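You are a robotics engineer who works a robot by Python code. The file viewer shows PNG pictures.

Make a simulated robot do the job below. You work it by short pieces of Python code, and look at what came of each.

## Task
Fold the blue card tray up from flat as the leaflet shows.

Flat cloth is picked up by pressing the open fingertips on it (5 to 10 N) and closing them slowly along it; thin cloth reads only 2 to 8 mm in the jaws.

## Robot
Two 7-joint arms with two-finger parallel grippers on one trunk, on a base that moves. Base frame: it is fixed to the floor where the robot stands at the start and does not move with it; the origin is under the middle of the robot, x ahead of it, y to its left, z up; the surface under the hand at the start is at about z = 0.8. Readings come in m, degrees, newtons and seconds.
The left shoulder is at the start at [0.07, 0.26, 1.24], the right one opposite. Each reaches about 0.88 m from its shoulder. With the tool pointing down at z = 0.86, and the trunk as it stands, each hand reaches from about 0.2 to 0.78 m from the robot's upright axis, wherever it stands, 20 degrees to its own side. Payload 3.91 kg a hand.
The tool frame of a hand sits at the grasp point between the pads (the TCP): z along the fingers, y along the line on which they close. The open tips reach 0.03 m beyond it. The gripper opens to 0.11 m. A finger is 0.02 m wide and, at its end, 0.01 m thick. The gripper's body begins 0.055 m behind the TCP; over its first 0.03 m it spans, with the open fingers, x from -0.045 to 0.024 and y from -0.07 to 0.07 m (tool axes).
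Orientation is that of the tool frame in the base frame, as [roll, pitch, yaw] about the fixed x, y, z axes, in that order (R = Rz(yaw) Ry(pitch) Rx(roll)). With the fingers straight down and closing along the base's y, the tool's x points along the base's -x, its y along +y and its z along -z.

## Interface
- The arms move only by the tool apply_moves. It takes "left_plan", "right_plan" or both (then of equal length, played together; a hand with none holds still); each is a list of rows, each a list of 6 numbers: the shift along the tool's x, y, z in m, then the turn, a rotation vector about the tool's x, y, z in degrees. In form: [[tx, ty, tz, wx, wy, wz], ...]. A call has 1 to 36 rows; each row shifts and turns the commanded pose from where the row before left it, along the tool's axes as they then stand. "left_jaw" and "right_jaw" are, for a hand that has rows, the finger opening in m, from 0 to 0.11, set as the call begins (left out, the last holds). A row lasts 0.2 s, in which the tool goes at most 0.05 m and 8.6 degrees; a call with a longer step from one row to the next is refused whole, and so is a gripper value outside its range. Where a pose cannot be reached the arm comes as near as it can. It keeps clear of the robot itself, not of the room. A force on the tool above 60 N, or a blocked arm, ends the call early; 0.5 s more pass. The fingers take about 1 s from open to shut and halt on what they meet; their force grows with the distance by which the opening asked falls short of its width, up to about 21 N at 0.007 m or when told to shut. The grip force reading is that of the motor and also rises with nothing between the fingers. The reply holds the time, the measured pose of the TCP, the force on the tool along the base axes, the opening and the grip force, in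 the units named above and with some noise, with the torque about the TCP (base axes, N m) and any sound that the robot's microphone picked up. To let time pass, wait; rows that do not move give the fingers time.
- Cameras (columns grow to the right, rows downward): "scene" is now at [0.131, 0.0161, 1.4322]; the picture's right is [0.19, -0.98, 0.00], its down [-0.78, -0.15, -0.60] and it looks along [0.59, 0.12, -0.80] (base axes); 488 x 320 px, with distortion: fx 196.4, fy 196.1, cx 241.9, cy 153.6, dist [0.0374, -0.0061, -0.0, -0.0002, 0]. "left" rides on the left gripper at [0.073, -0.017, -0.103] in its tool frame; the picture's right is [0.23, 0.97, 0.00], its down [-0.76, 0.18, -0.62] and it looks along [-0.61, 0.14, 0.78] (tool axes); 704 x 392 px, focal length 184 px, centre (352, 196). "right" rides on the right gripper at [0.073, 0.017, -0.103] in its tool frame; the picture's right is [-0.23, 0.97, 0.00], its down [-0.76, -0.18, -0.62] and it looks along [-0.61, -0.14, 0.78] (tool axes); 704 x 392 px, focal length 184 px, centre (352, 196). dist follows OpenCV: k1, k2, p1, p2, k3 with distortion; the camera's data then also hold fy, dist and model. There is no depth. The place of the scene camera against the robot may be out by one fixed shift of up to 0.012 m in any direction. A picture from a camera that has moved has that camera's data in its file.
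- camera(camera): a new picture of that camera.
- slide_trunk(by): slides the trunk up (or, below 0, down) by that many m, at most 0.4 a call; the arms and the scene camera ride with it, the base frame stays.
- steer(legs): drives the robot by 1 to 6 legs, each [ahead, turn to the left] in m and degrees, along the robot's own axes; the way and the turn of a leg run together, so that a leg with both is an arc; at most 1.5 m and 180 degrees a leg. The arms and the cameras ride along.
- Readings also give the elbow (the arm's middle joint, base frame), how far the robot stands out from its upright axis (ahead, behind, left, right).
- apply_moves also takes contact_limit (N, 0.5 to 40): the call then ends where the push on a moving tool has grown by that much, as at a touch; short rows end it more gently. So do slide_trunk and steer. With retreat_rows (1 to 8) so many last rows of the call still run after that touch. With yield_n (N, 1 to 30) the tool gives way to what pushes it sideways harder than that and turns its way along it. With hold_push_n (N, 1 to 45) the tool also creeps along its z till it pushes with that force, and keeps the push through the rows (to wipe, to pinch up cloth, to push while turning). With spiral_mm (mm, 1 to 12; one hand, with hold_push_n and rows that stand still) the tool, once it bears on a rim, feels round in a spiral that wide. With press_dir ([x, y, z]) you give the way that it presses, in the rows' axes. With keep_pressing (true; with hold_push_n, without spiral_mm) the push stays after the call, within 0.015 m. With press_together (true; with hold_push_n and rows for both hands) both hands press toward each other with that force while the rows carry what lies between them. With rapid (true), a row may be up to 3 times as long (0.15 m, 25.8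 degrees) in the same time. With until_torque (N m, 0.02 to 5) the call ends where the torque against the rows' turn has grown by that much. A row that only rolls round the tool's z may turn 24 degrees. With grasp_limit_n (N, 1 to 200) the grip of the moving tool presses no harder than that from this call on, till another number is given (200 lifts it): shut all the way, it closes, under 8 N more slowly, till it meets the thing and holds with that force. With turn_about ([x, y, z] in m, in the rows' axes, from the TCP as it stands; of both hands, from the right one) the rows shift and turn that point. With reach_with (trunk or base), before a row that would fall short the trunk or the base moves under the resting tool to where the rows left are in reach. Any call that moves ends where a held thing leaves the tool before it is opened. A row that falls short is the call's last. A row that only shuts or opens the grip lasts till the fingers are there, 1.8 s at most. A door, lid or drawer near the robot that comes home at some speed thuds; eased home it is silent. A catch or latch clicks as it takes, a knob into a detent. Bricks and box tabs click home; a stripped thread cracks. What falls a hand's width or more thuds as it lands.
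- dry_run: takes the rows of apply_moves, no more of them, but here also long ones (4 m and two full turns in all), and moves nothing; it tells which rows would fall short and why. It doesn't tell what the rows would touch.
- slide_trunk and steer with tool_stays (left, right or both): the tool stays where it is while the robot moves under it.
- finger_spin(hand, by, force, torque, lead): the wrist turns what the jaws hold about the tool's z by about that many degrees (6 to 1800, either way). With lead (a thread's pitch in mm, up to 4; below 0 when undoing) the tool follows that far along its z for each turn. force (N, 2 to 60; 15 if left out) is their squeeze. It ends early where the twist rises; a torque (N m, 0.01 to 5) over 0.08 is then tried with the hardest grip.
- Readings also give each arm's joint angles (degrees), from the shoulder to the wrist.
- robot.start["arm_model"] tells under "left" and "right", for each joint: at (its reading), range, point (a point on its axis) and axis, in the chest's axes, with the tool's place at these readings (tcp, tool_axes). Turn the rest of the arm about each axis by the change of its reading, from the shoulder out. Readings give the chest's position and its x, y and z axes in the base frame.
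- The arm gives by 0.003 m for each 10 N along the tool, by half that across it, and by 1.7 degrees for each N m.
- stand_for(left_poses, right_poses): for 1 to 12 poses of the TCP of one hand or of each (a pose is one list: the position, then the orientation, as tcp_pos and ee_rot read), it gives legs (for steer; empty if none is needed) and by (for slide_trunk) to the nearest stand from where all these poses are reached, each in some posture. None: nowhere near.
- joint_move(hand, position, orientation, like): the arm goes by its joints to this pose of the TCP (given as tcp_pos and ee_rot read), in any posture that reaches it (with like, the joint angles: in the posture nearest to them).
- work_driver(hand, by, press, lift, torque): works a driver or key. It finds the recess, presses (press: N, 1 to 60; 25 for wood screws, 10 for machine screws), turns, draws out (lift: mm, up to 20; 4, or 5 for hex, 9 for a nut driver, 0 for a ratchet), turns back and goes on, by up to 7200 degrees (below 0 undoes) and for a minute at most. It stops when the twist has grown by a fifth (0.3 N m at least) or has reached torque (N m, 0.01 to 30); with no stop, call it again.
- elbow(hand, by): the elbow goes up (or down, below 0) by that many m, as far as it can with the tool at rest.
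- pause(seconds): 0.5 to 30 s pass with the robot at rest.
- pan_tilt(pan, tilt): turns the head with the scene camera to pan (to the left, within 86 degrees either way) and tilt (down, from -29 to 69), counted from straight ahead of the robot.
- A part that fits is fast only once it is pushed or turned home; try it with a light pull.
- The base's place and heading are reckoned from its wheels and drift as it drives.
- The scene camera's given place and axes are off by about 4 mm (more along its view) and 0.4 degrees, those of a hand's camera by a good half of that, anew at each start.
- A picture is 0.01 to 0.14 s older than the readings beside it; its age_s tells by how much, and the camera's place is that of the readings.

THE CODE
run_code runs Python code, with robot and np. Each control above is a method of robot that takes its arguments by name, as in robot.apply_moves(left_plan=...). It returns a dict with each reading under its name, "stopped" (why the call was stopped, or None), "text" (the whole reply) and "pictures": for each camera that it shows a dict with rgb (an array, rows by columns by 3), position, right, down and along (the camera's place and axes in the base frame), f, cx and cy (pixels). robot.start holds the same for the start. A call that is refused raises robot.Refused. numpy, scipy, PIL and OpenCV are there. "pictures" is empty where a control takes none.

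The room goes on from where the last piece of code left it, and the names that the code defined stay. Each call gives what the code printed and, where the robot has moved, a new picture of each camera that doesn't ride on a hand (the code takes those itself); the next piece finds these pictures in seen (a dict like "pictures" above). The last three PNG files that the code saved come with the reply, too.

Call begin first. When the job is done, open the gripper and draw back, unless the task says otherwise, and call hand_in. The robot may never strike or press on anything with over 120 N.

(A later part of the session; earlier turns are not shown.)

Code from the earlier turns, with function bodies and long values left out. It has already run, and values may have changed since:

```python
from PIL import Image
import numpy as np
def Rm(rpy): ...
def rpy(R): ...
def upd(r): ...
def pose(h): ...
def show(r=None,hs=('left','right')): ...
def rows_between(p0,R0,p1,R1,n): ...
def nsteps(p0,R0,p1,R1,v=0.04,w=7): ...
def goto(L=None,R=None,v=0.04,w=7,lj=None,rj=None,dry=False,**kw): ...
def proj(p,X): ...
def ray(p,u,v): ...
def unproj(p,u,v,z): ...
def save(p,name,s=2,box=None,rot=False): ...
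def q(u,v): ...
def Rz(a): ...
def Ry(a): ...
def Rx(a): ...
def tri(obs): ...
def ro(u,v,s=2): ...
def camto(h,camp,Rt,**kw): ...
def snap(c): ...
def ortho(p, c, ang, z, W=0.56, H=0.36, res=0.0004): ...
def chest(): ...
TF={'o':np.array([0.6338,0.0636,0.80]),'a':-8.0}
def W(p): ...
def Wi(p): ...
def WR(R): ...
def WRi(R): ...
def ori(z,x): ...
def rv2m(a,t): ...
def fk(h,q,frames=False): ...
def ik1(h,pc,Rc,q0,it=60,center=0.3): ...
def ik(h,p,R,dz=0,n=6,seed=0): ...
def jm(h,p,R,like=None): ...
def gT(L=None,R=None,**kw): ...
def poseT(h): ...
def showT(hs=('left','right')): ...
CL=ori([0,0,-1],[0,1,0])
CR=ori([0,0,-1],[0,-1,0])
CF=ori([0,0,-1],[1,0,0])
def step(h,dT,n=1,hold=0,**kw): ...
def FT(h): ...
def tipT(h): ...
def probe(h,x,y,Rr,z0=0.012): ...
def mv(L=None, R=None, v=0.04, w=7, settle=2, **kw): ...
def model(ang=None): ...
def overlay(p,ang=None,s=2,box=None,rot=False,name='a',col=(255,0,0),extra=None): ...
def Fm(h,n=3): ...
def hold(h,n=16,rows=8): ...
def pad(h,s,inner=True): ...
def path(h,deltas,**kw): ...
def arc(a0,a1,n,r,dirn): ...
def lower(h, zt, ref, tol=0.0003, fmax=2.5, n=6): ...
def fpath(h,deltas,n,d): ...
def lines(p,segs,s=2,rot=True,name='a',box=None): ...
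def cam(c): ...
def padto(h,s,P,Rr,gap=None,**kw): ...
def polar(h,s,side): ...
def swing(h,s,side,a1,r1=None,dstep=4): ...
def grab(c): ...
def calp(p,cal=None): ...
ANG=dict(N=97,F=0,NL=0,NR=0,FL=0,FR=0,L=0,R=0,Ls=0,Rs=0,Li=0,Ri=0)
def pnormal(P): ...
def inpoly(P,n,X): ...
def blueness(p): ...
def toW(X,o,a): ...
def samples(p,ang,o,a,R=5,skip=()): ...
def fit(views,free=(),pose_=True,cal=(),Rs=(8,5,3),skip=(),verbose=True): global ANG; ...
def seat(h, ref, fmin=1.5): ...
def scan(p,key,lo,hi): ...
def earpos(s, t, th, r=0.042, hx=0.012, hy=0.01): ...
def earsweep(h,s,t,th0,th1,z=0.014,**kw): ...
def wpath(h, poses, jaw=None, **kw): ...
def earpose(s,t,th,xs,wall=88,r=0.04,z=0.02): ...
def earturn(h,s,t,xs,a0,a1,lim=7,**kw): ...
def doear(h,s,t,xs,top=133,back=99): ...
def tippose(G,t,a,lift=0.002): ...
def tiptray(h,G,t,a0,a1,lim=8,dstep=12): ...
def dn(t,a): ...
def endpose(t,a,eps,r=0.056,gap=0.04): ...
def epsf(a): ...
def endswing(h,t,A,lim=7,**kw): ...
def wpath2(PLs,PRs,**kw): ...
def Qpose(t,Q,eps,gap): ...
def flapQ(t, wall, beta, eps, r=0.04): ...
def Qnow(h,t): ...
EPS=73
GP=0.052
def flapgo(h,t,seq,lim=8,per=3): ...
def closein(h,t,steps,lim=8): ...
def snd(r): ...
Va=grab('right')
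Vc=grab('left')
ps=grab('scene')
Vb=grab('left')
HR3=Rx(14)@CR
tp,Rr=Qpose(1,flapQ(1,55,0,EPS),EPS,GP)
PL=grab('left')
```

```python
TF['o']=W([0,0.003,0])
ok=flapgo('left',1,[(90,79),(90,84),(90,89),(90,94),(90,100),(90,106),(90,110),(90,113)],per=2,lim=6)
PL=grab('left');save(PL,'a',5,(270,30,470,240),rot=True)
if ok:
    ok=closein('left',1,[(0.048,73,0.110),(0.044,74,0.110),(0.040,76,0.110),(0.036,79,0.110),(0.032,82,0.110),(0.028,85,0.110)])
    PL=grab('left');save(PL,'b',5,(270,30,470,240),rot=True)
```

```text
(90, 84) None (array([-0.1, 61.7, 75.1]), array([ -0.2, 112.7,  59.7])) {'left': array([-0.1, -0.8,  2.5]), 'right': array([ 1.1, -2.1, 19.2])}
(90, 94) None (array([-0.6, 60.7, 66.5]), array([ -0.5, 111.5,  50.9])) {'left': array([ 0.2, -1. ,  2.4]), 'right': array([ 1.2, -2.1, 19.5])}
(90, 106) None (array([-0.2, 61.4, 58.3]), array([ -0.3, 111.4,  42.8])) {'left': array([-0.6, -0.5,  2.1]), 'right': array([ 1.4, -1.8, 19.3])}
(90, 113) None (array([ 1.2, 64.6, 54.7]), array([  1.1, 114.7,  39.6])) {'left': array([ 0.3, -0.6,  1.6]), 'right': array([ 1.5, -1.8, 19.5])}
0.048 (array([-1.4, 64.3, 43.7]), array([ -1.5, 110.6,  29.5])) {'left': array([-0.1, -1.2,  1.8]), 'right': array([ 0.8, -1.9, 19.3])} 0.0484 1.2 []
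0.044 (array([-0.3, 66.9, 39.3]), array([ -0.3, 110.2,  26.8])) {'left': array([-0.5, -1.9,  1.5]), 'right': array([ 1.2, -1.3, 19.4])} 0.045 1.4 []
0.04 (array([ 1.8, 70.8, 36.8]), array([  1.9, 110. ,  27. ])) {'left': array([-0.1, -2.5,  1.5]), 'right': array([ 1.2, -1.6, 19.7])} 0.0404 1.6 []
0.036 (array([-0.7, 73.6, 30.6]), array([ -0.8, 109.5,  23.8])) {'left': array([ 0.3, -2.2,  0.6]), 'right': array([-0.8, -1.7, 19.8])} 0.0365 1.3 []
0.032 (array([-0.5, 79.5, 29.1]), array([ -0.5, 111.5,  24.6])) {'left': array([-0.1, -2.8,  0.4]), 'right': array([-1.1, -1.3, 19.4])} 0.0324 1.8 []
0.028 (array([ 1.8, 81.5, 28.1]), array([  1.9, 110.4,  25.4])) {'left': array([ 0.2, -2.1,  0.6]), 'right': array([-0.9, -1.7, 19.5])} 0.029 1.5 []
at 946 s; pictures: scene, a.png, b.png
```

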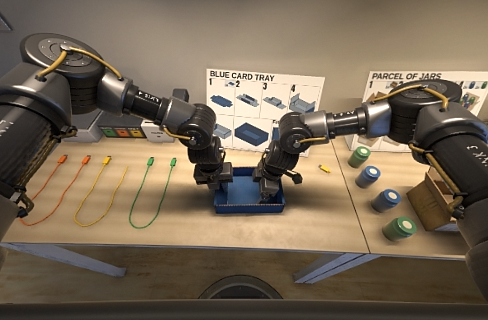

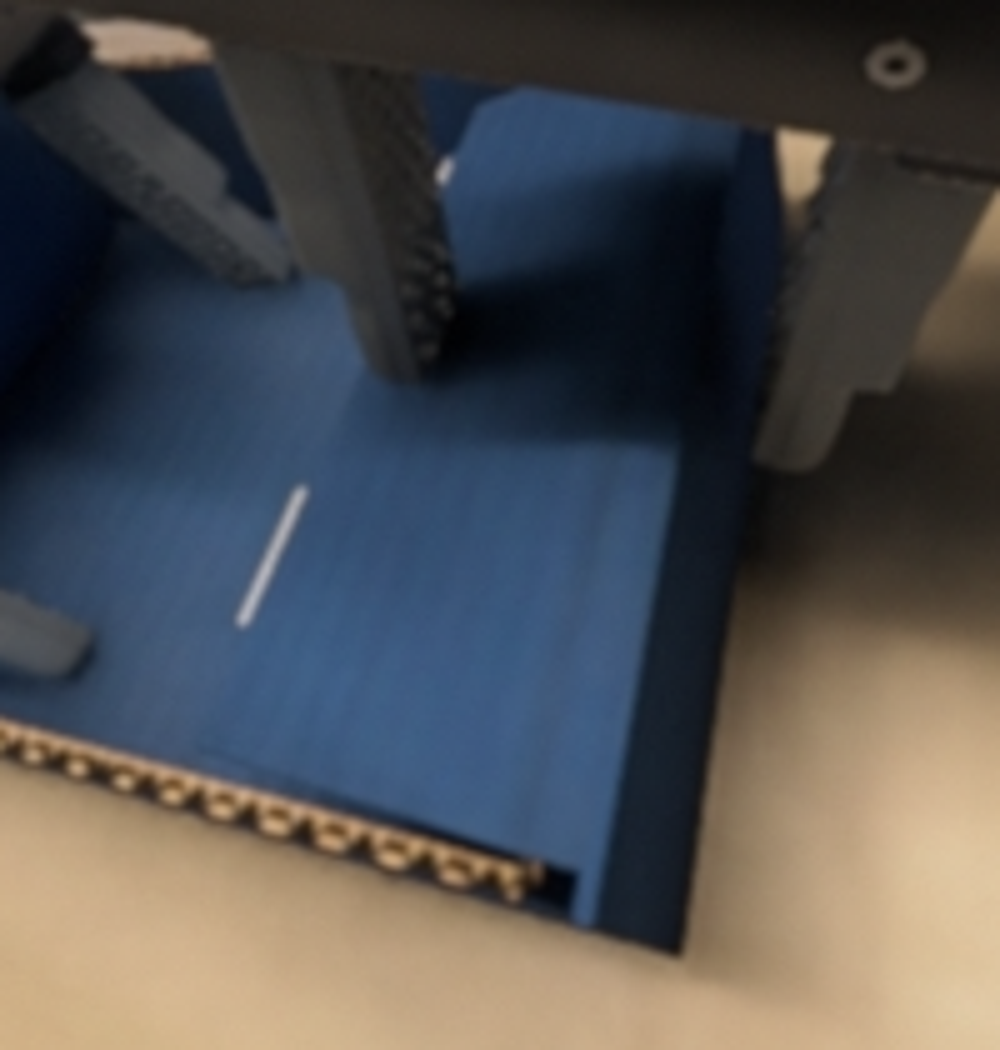

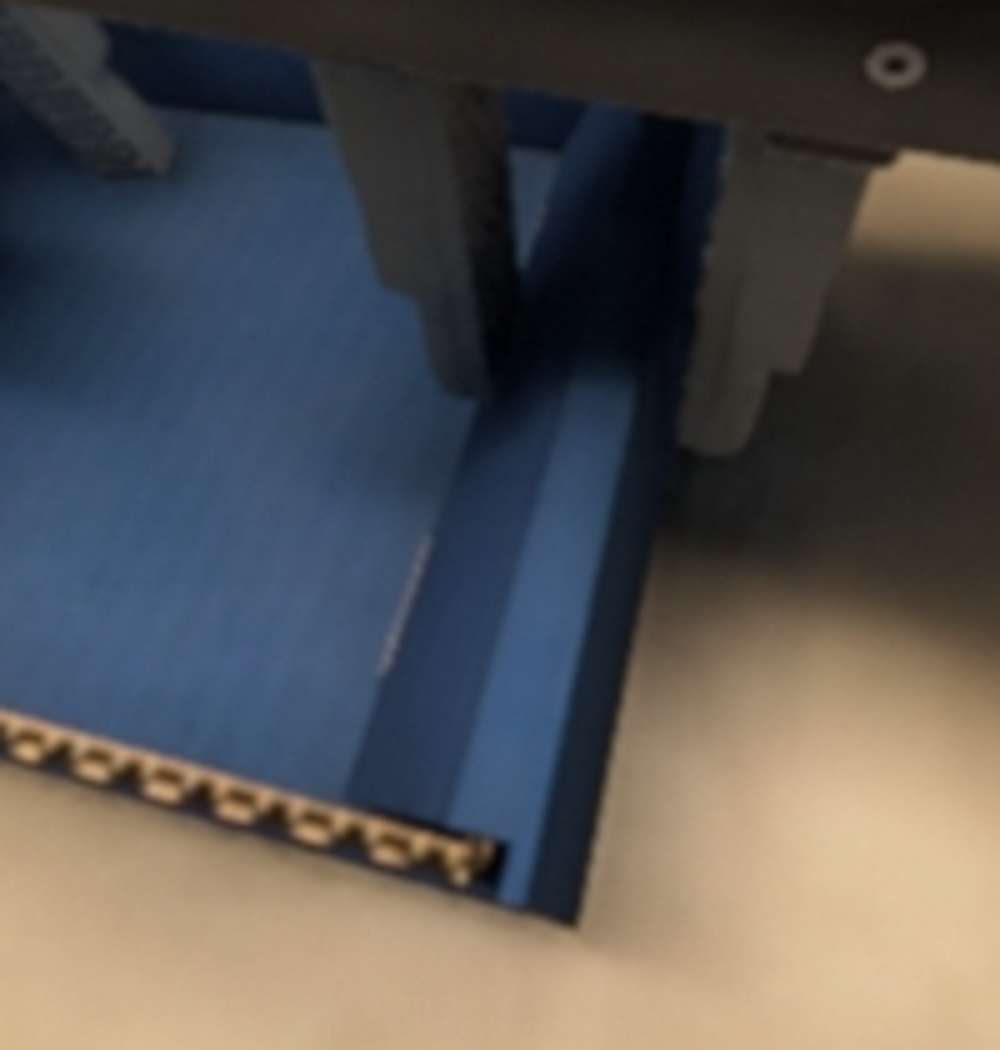

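```python
mv(L=([0,0.0945,0.024],CF),v=0.004,w=2,lj=0.031);print(Fm('left'),Qnow('left',1))
mv(L=([0,0.0935,0.008],CF),v=0.004);print(Fm('left'),Qnow('left',1))
step('right',[0,-0.006,0.03],n=3);mv(R=([0,-0.05,0.12],HR3));mv(R=([0,-0.01,0.10],Rx(35)@CR),rj=0.11)
print(Fm('left'),Qnow('left',1))
r=upd(robot.apply_moves(left_plan=[[0]*6]*8,left_jaw=0.0));print(r['left_finger_gap'],r['left_grasp_force'],r['left_mean force'],snd(r))
PR=grab('right');save(PR,'a',5,(240,60,460,230),rot=True)
if r['left_finger_gap']<0.0105:
    for g in (0.012,0.018,0.03):
        r=upd(robot.apply_moves(left_plan=[[0]*6]*4,left_jaw=g));print(g,r['left_finger_gap'],r['left_grasp_force'],r['left_mean force'],snd(r))
    PR=grab('right');save(PR,'b',5,(240,60,460,230),rot=True)
PL=grab('left');save(PL,'c',5,(270,30,470,240),rot=True)
```

```text
{'left': array([-0.4, -0.7,  1.5]), 'right': array([-0.7, -1.5, 19. ])} (array([-0.8, 79.1, 26.1]), array([ -0.7, 110.5,  26.1]))
{'left': array([-0.6, -1.3, -0. ]), 'right': array([-1. , -1.1, 19.7])} (array([-1.9, 76.8,  5.8]), array([ -1.9, 108.8,   6. ]))
{'left': array([ 0.3, -0.1, -0. ]), 'right': array([0.2, 0. , 0.1])} (array([-1.1, 78.7,  3.8]), array([ -1.2, 110.2,   4. ]))
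0.0139 16.6 [-0.02, 0.31, 1.19] []
at 961 s; pictures: scene, a.png, c.png
```

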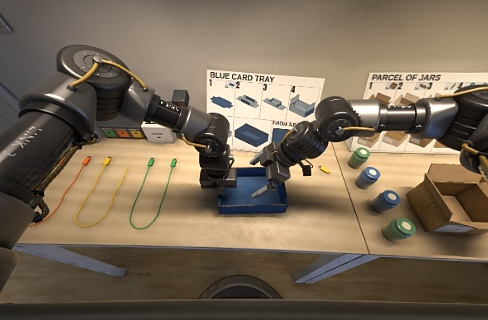

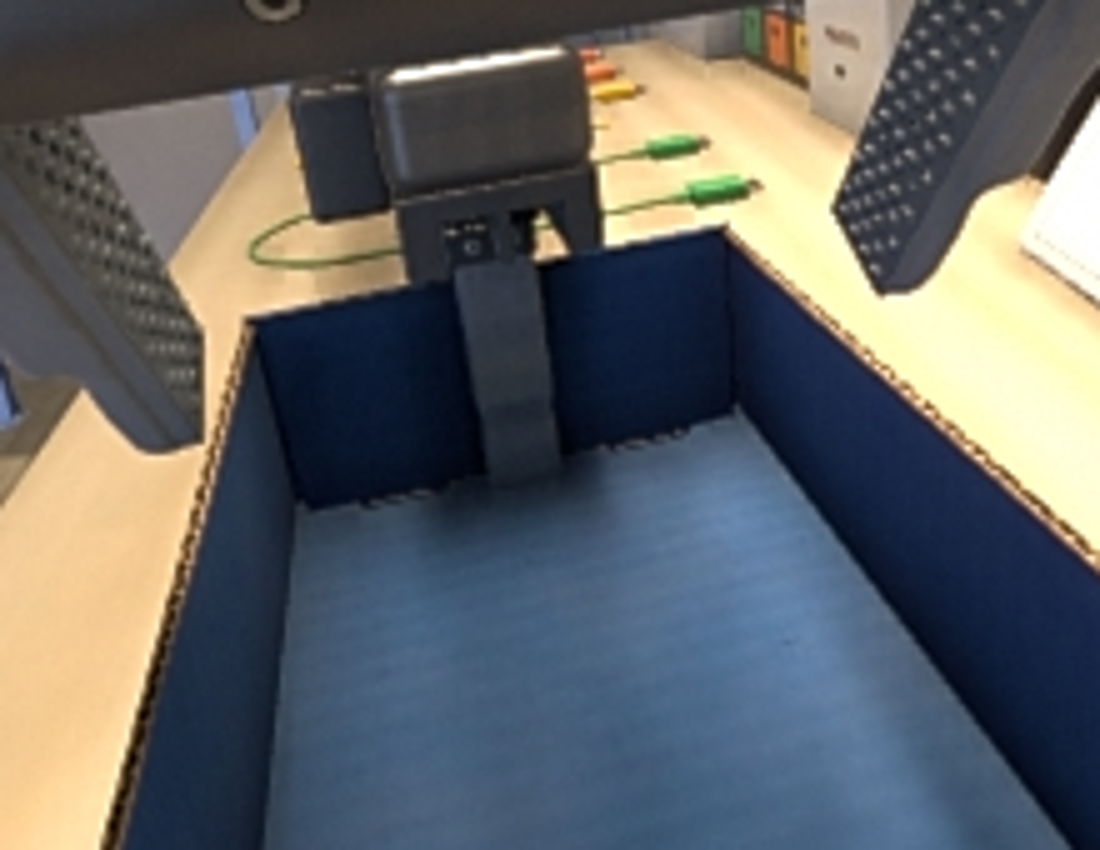

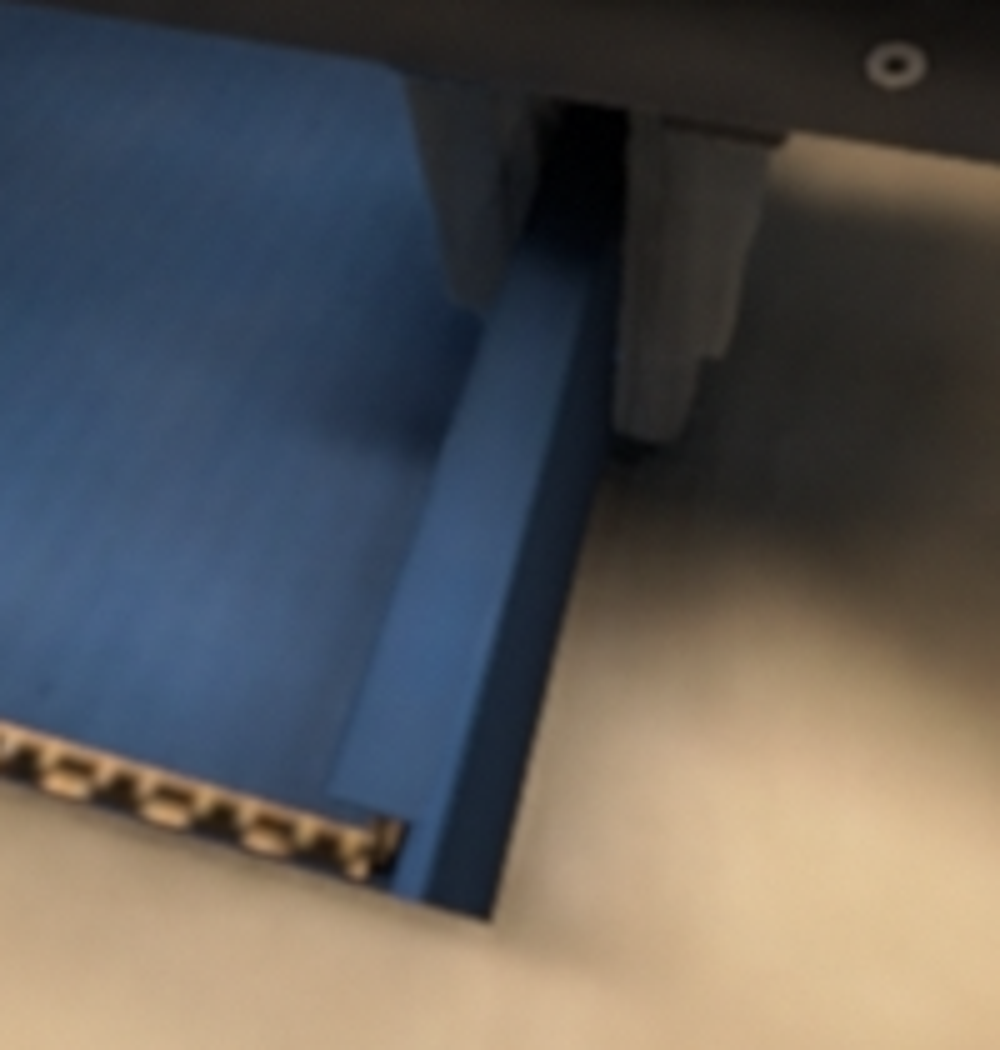

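```python
for i in range(3):
    r=upd(robot.apply_moves(left_plan=[[0]*6]*5,left_jaw=0.0,grasp_limit_n=200));print(r['left_finger_gap'],r['left_grasp_force'],r['left_mean force'],r['left_moment'],snd(r),Qnow('left',1))
PR=grab('right');save(PR,'a',8,(290,90,430,190),rot=True)
```

```text
0.0089 20.8 [0.1, -0.14, -0.09] [-0.07, 0.03, 0.01] [] (array([-0.1, 89. ,  5.8]), array([-0.1, 97.9,  5.8]))
0.0089 20.9 [0.04, -0.17, -0.01] [-0.06, 0.03, 0.0] [] (array([-0.1, 89. ,  5.8]), array([-0.1, 97.9,  5.8]))
0.0089 21.4 [0.14, 0.18, 0.01] [-0.07, 0.03, 0.01] [] (array([-0.1, 89. ,  5.8]), array([-0.1, 97.9,  5.8]))
at 965 s; pictures: scene, a.png
```

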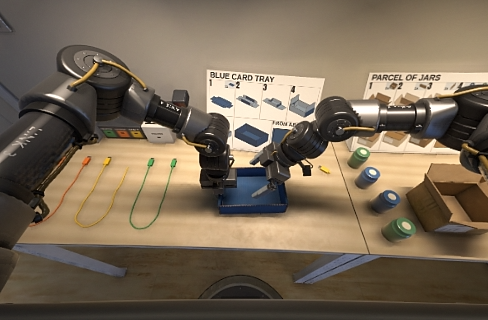

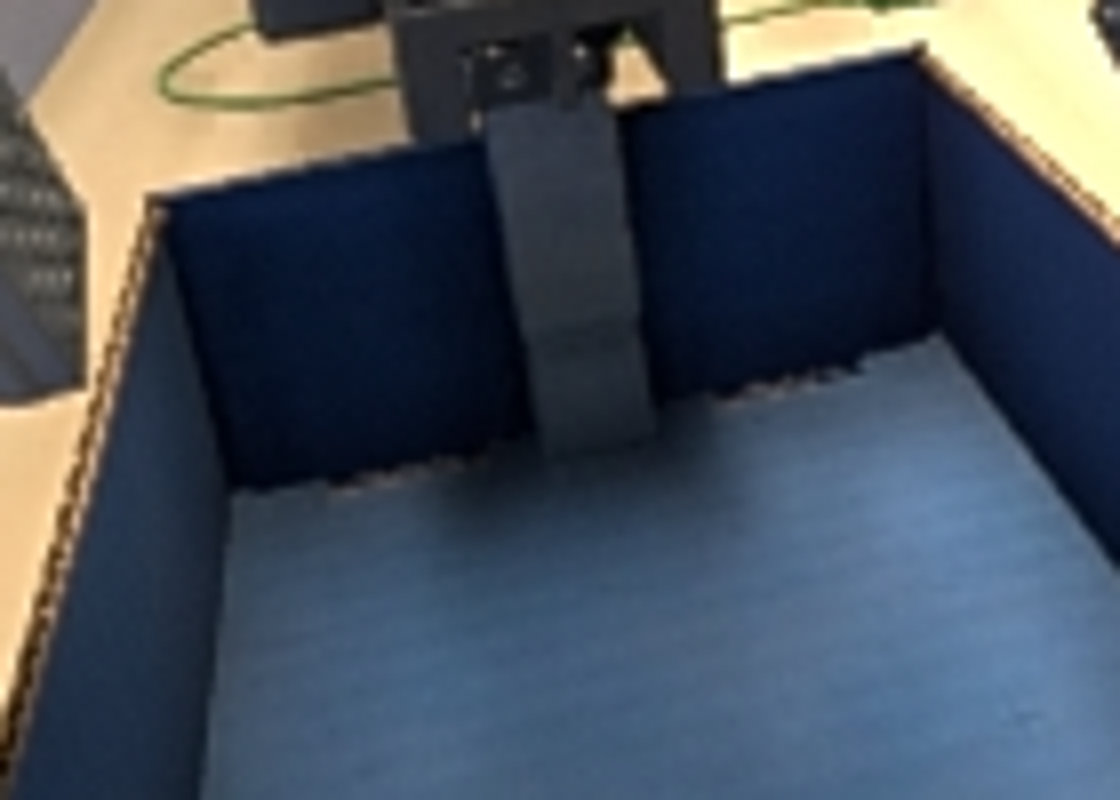

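```python
for g in (0.012,0.018,0.03):
    r=upd(robot.apply_moves(left_plan=[[0]*6]*4,left_jaw=g));print(g,r['left_finger_gap'],r['left_grasp_force'],r['left_mean force'],snd(r))
PR=grab('right');save(PR,'a',8,(290,90,430,190),rot=True)
PL=grab('left');save(PL,'c',5,(270,30,470,240),rot=True)
```

```text
0.012 0.0118 0.1 [0.04, 0.12, -0.14] ['heard: click, click']
0.018 0.0178 0.1 [0.08, -0.01, 0.13] []
0.03 0.0298 0.1 [0.2, -0.22, -0.1] []
at 969 s; pictures: scene, a.png, c.png
```

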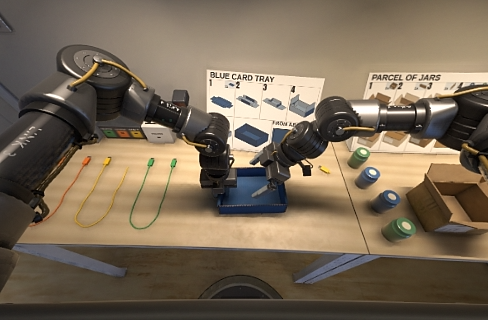

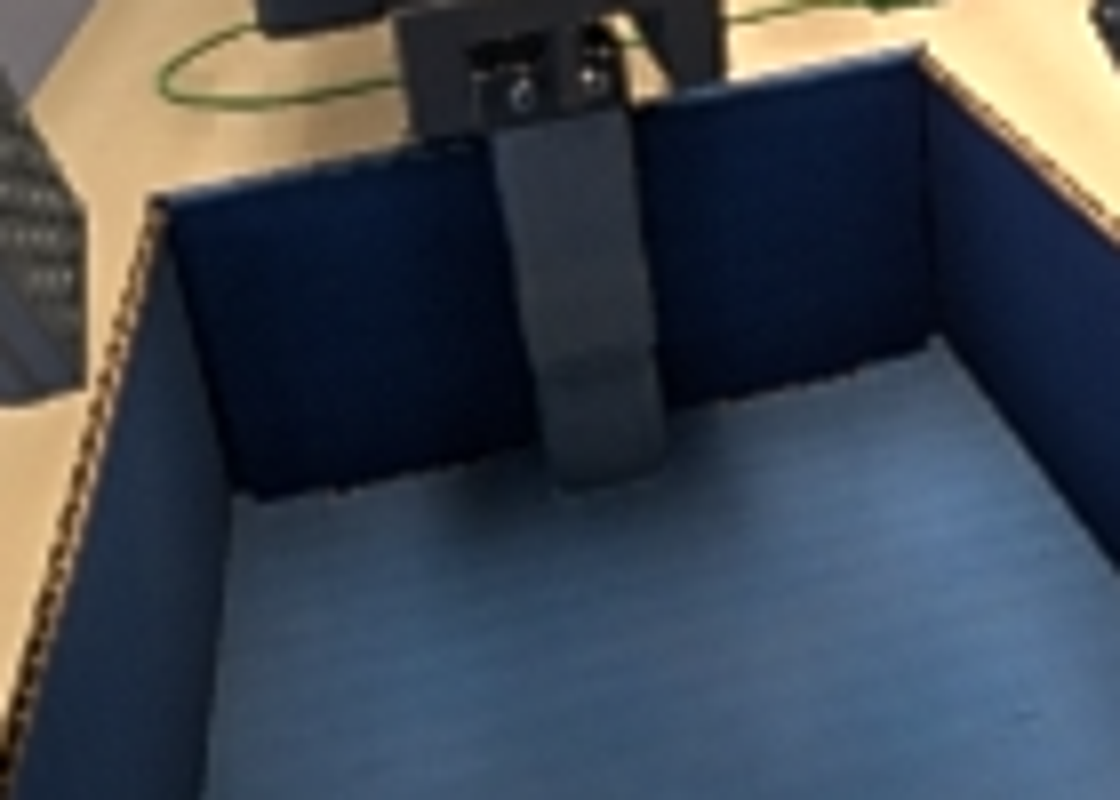

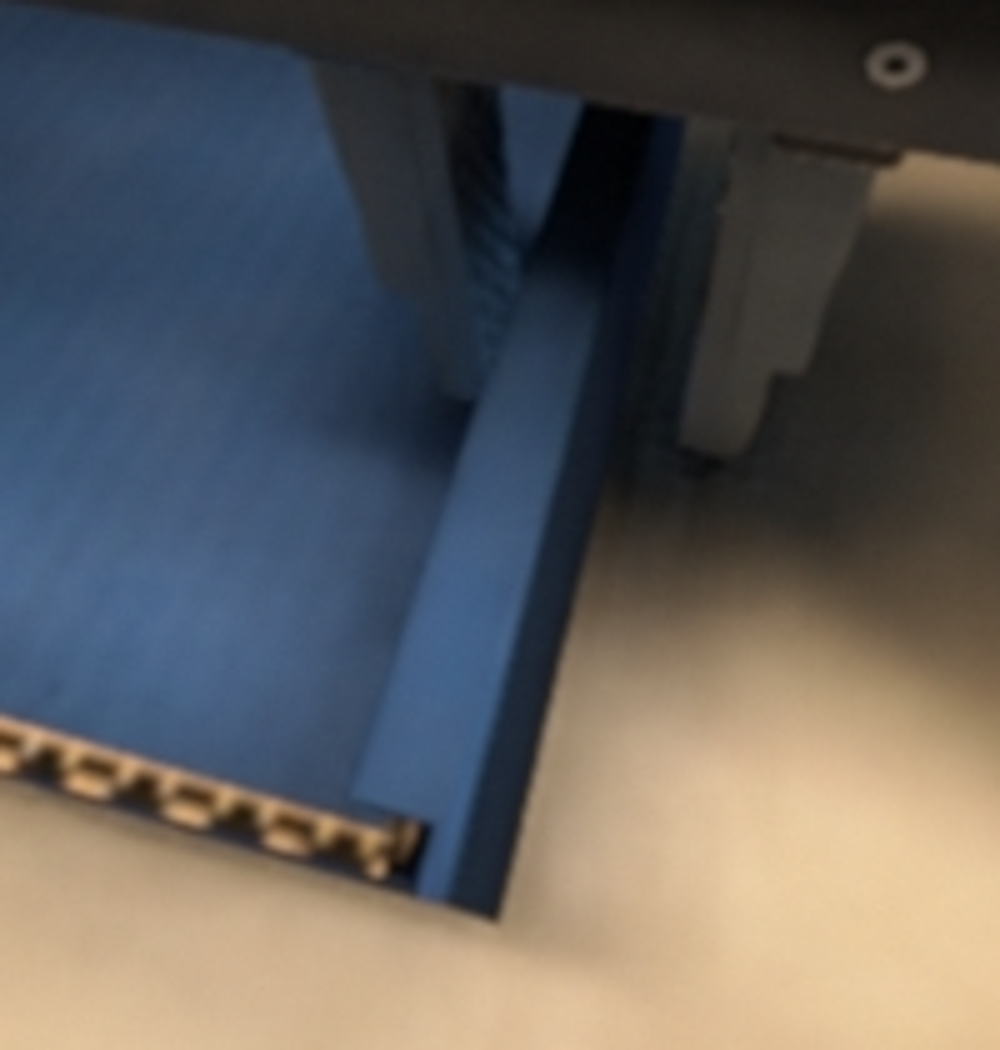

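```python
mv(R=([0,-0.14,0.15],CR))
step('left',[0,0,0.10],n=6);mv(L=([0,0.27,0.19],CL),lj=0.11)
r=upd(robot.pause(seconds=15));print(snd(r))
TF['o']=W([0,-0.009,0]);ANG.update(L=90,Ls=90,Li=90,NL=90,FL=90,N=91,F=91)
mv(R=([0.0,-0.06,0.12],CR));Va=grab('right')
mv(R=([-0.035,-0.01,0.12],CF));Vb=grab('right')
mv(R=([0.0,0.03,0.12],CL));Vc=grab('right')
mv(R=([0.0,-0.05,0.17],CF));mv(R=([-0.02,-0.24,0.19],CR));ps=grab('scene')
sk=('NR','FR','NL','FL')
fit([Va,Vb,Vc,ps],free=(),skip=sk,Rs=(5,3));fit([Va,Vb,Vc],free=('N','F','L','R'),pose_=False,skip=sk,Rs=(3,3))
save(Va,'a',4,(220,10,480,230),rot=True);save(Vb,'b',4,(190,0,500,200),rot=True);save(Vc,'c',4,(220,10,480,230),rot=True)
```

```text
[]
pose [0.6158 0.0185 0.8   ] -8.15 {} n [25, 120, 65, 217] med 0.48 mean -0.2
pose [0.6158 0.0185 0.8   ] -8.15 {'N': (91.9, 58), 'F': (91.2, 72), 'L': (88.8, 23), 'R': (89.4, 21)} n [32, 127, 65] med 0.68 mean 0.01
at 1010 s; pictures: scene, a.png, b.png, c.png
```

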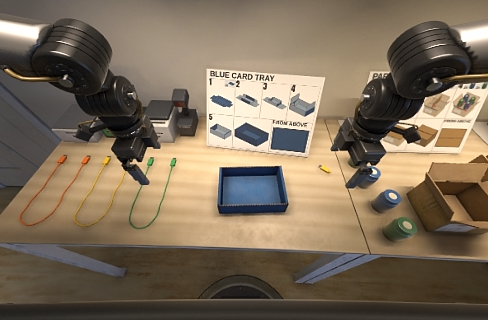

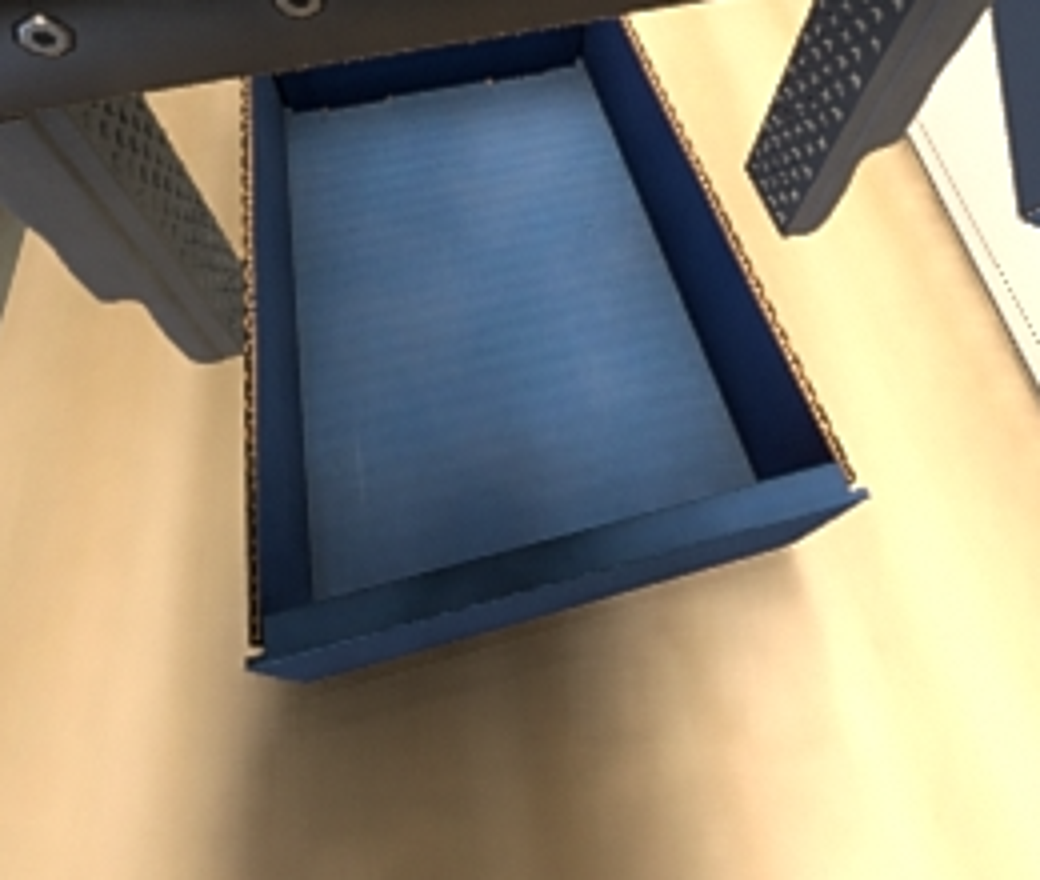

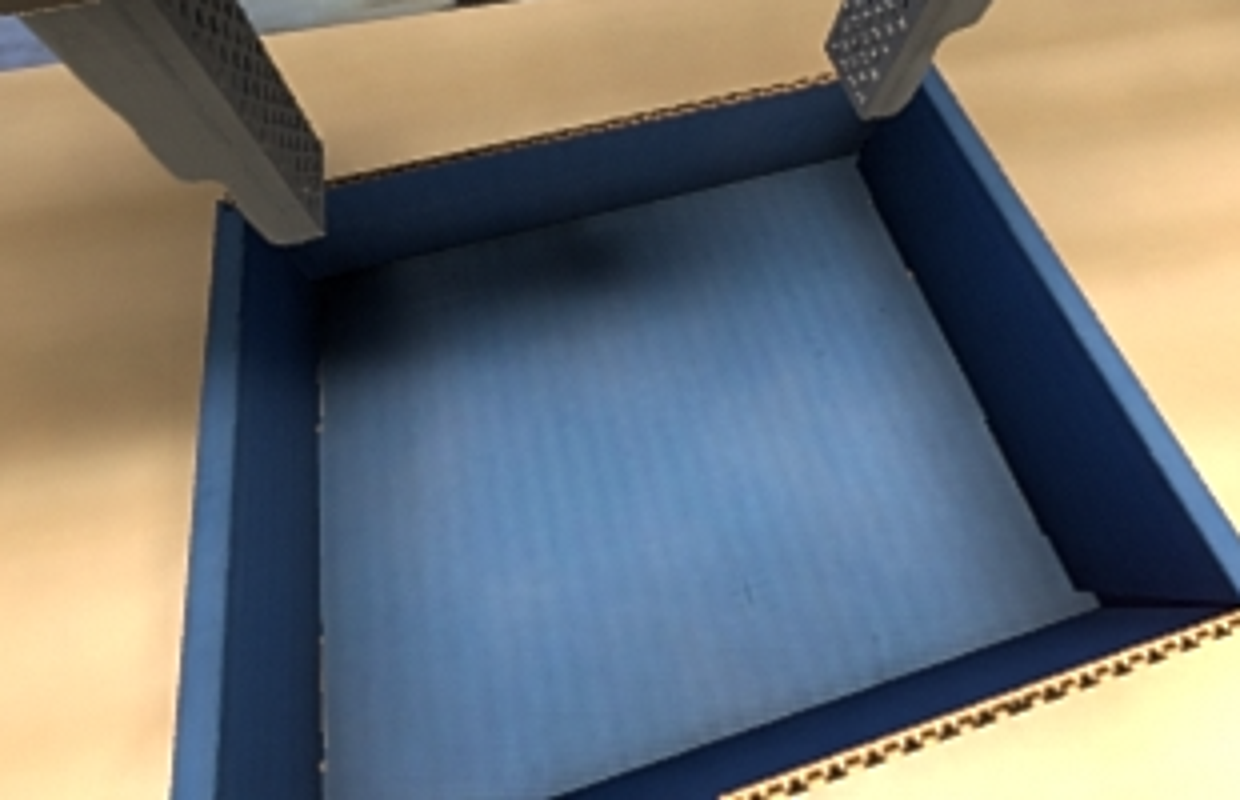

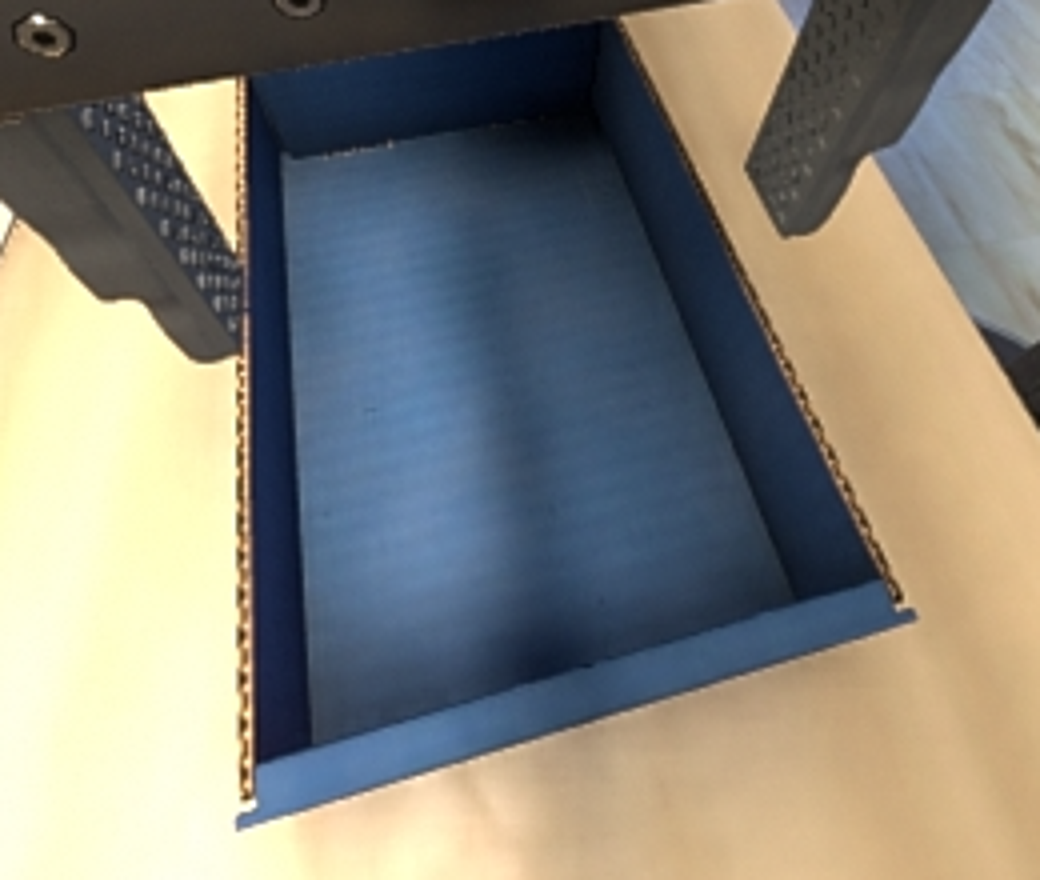

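```python
mv(L=([-0.06,0.28,0.26],CL),R=([-0.06,-0.26,0.26],CR),lj=0.11,rj=0.11);r=upd(robot.pause(seconds=5));print(snd(r));showT()
ps=grab('scene')
p0=dict(robot.start['pictures']['scene']);p0['position']=p0['position']+Rz(-8)@np.array([0,-0.010,0])
o=[ortho(p,(0.66,0.12),-11,0.8,W=1.4,H=0.5,res=0.001) for p in (p0,ps)]
Image.fromarray(np.vstack(o)).save('a.png')
```

```text
[]
t 1017.3 stopped: None
  left tcp [-62.7 277.6 289.5] tip [-62.7 277.7 259.5] z [ 0.  0. -1.] x [0.01 1.   0.  ] F [-0.4  0.2 -0.6] gap 0.1103 q [126, 37, -112, 138, -69, 19, 100]
  right tcp [ -57.6 -259.9  292.5] tip [ -57.6 -259.9  262.5] z [-0. -0. -1.] x [-0. -1.  0.] F [-0.   0.3 -0.1] gap 0.1098 q [129, 46, -118, 134, -72, 20, 83]
  ! left_mean force: [-0.11, -0.08, -0.04]
  ! right_mean force: [0.0, -0.13, 0.06]
at 1018 s; pictures: scene, a.png
```

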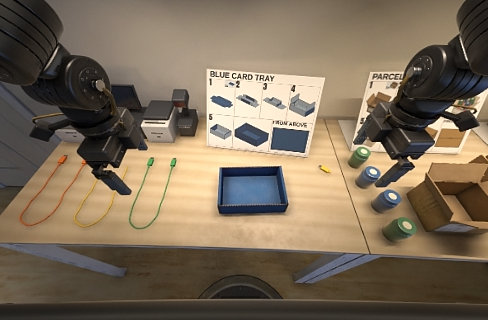

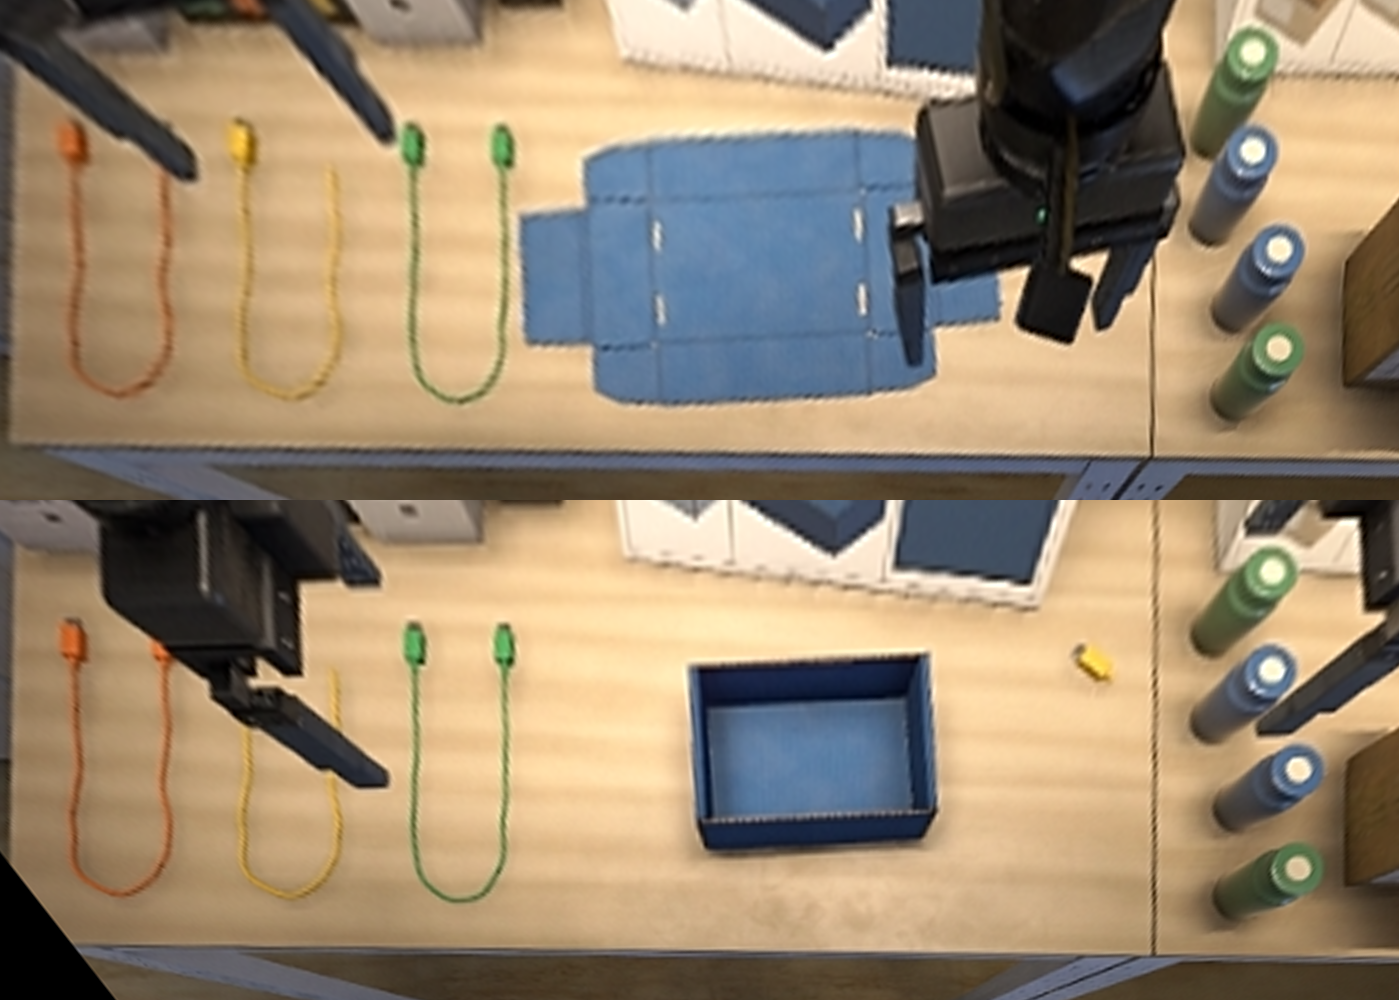

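```python
mv(R=([-0.0705,0.0,0.10],CR),rj=0.025,settle=4)
mv(R=([-0.0705,0.0,0.032],CR),v=0.015);print(Fm('right'))
r=upd(robot.apply_moves(right_plan=[[0]*6]*6,right_jaw=0.0));print(r['right_finger_gap'],snd(r))
p_,R_=poseT('right')
TF['o']=np.array([0.631,0.060,0.8])
r=gT(R=(p_+[0,0,0.0005],R_),v=0.005,w=2);print(snd(r),Fm('right'))
r=upd(robot.apply_moves(right_plan=[[0]*6]*5,right_jaw=0.025));print(snd(r))
step('right',[0,0,0.08],n=4)
mv(R=([0.0,-0.06,0.12],CR),rj=0.11);Va=grab('right')
mv(R=([-0.035,-0.01,0.12],CF));Vb=grab('right')
mv(R=([-0.05,-0.15,0.2],CR));mv(R=([-0.07,-0.29,0.26],CR));r=upd(robot.pause(seconds=8));print(snd(r));ps=grab('scene')
fit([Va,Vb,ps],free=(),skip=sk,Rs=(5,3));fit([Va,Vb],free=('N','F','L','R'),pose_=False,skip=sk,Rs=(3,3))
save(Vb,'a',4,(190,0,500,200),rot=True);save(ps,'b',5,(150,60,350,240));showT()
```

```text
{'left': array([ 0.2, -0.1, -0.1]), 'right': array([0. , 0.2, 0. ])}
0.0023 []
[] {'left': array([-0. ,  0.1, -0.4]), 'right': array([ 0.1, -0.1, -0.3])}
[]
[]
pose [0.6301 0.0597 0.8   ] -8.36 {} n [64, 113, 273] med 0.48 mean -0.26
pose [0.6301 0.0597 0.8   ] -8.36 {'N': (92.6, 53), 'F': (91.4, 43), 'L': (89.1, 23), 'R': (89.6, 18)} n [65, 115] med 0.35 mean -0.01
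t 1051.9 stopped: None
  left tcp [-70.6 235.  289.6] tip [-70.6 235.1 259.6] z [ 0.  0. -1.] x [0. 1. 0.] F [ 0.2 -0.2 -0.8] gap 0.1103 q [127, 37, -113, 138, -69, 20, 100]
  right tcp [ -65.9 -290.1  290.2] tip [ -65.8 -290.   260.2] z [ 0.    0.01 -1.  ] x [ 0.   -1.   -0.01] F [-0.1 -0.   0.4] gap 0.1099 q [132, 43, -122, 134, -68, 20, 85]
  ! left_mean force: [0.02, -0.02, -0.2]
  ! right_mean force: [-0.26, 0.07, 0.19]
at 1052 s; pictures: scene, a.png, b.png
```

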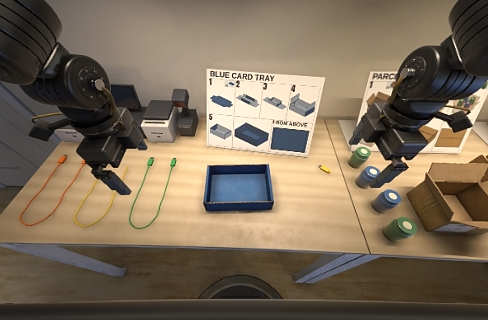

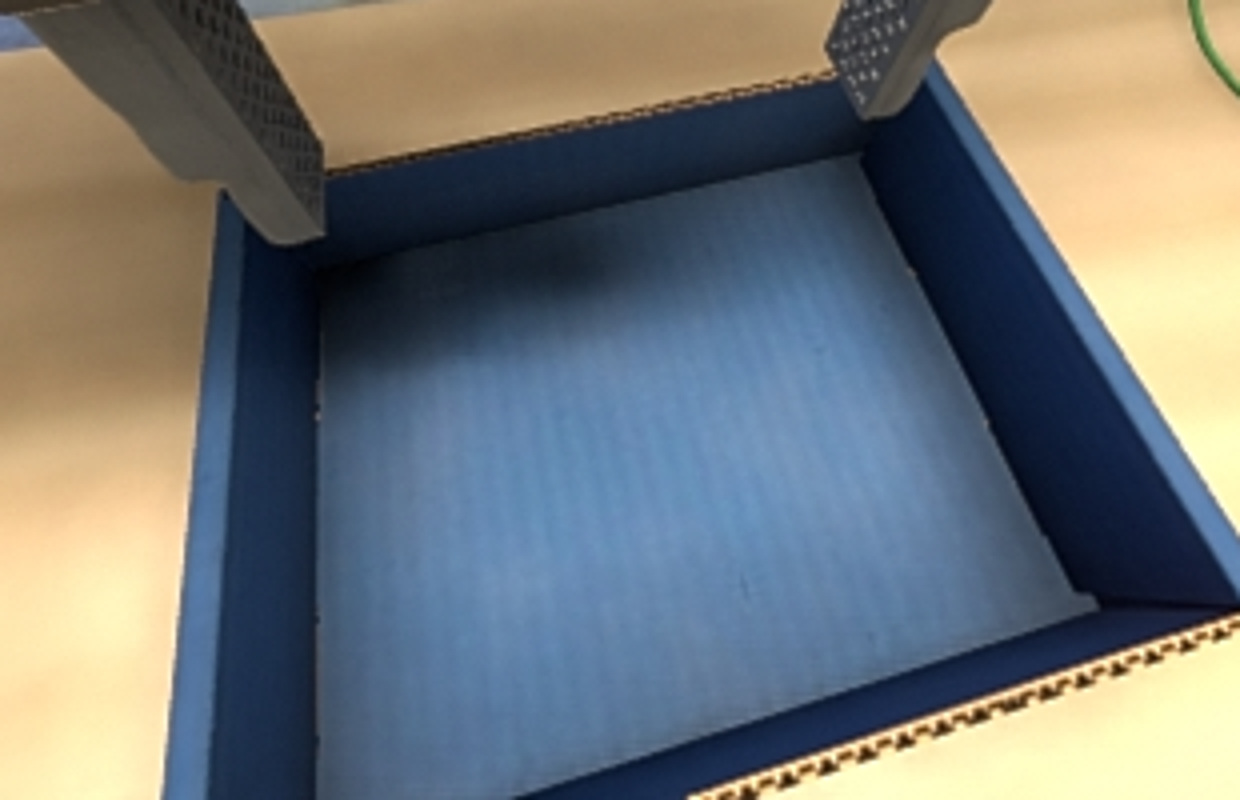

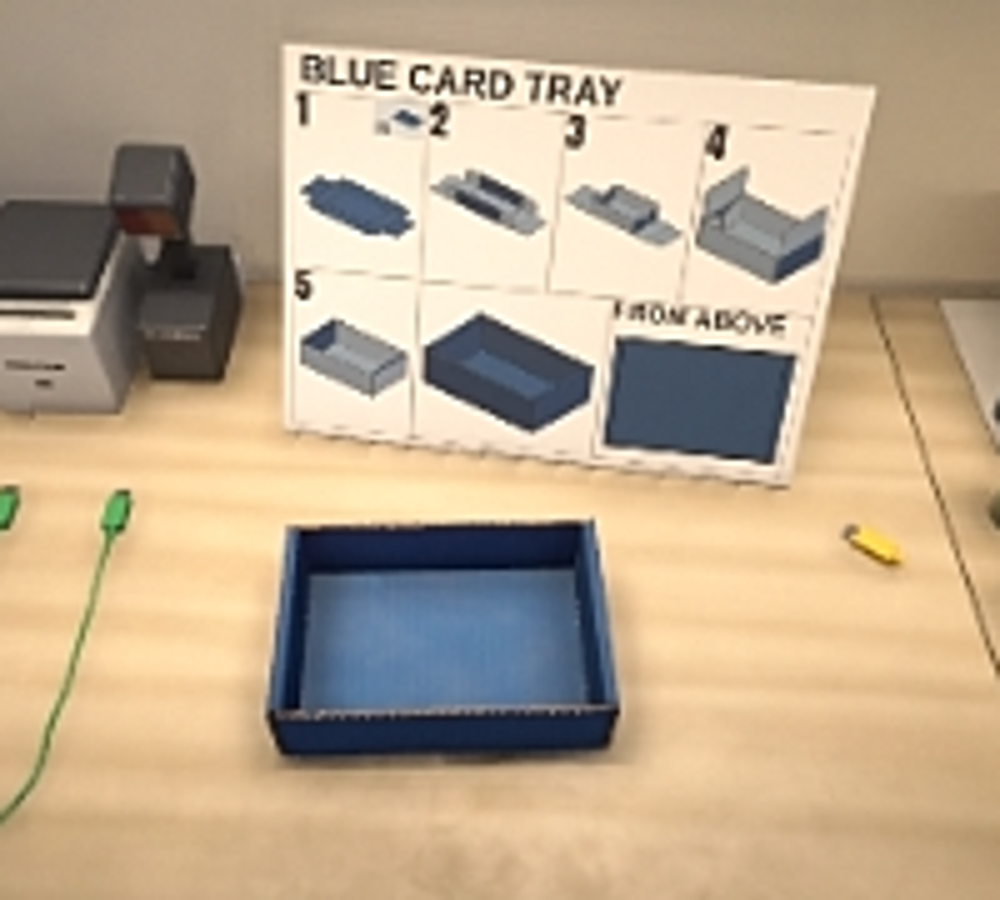

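Request:
hand_in()

```text
Handed in.
```

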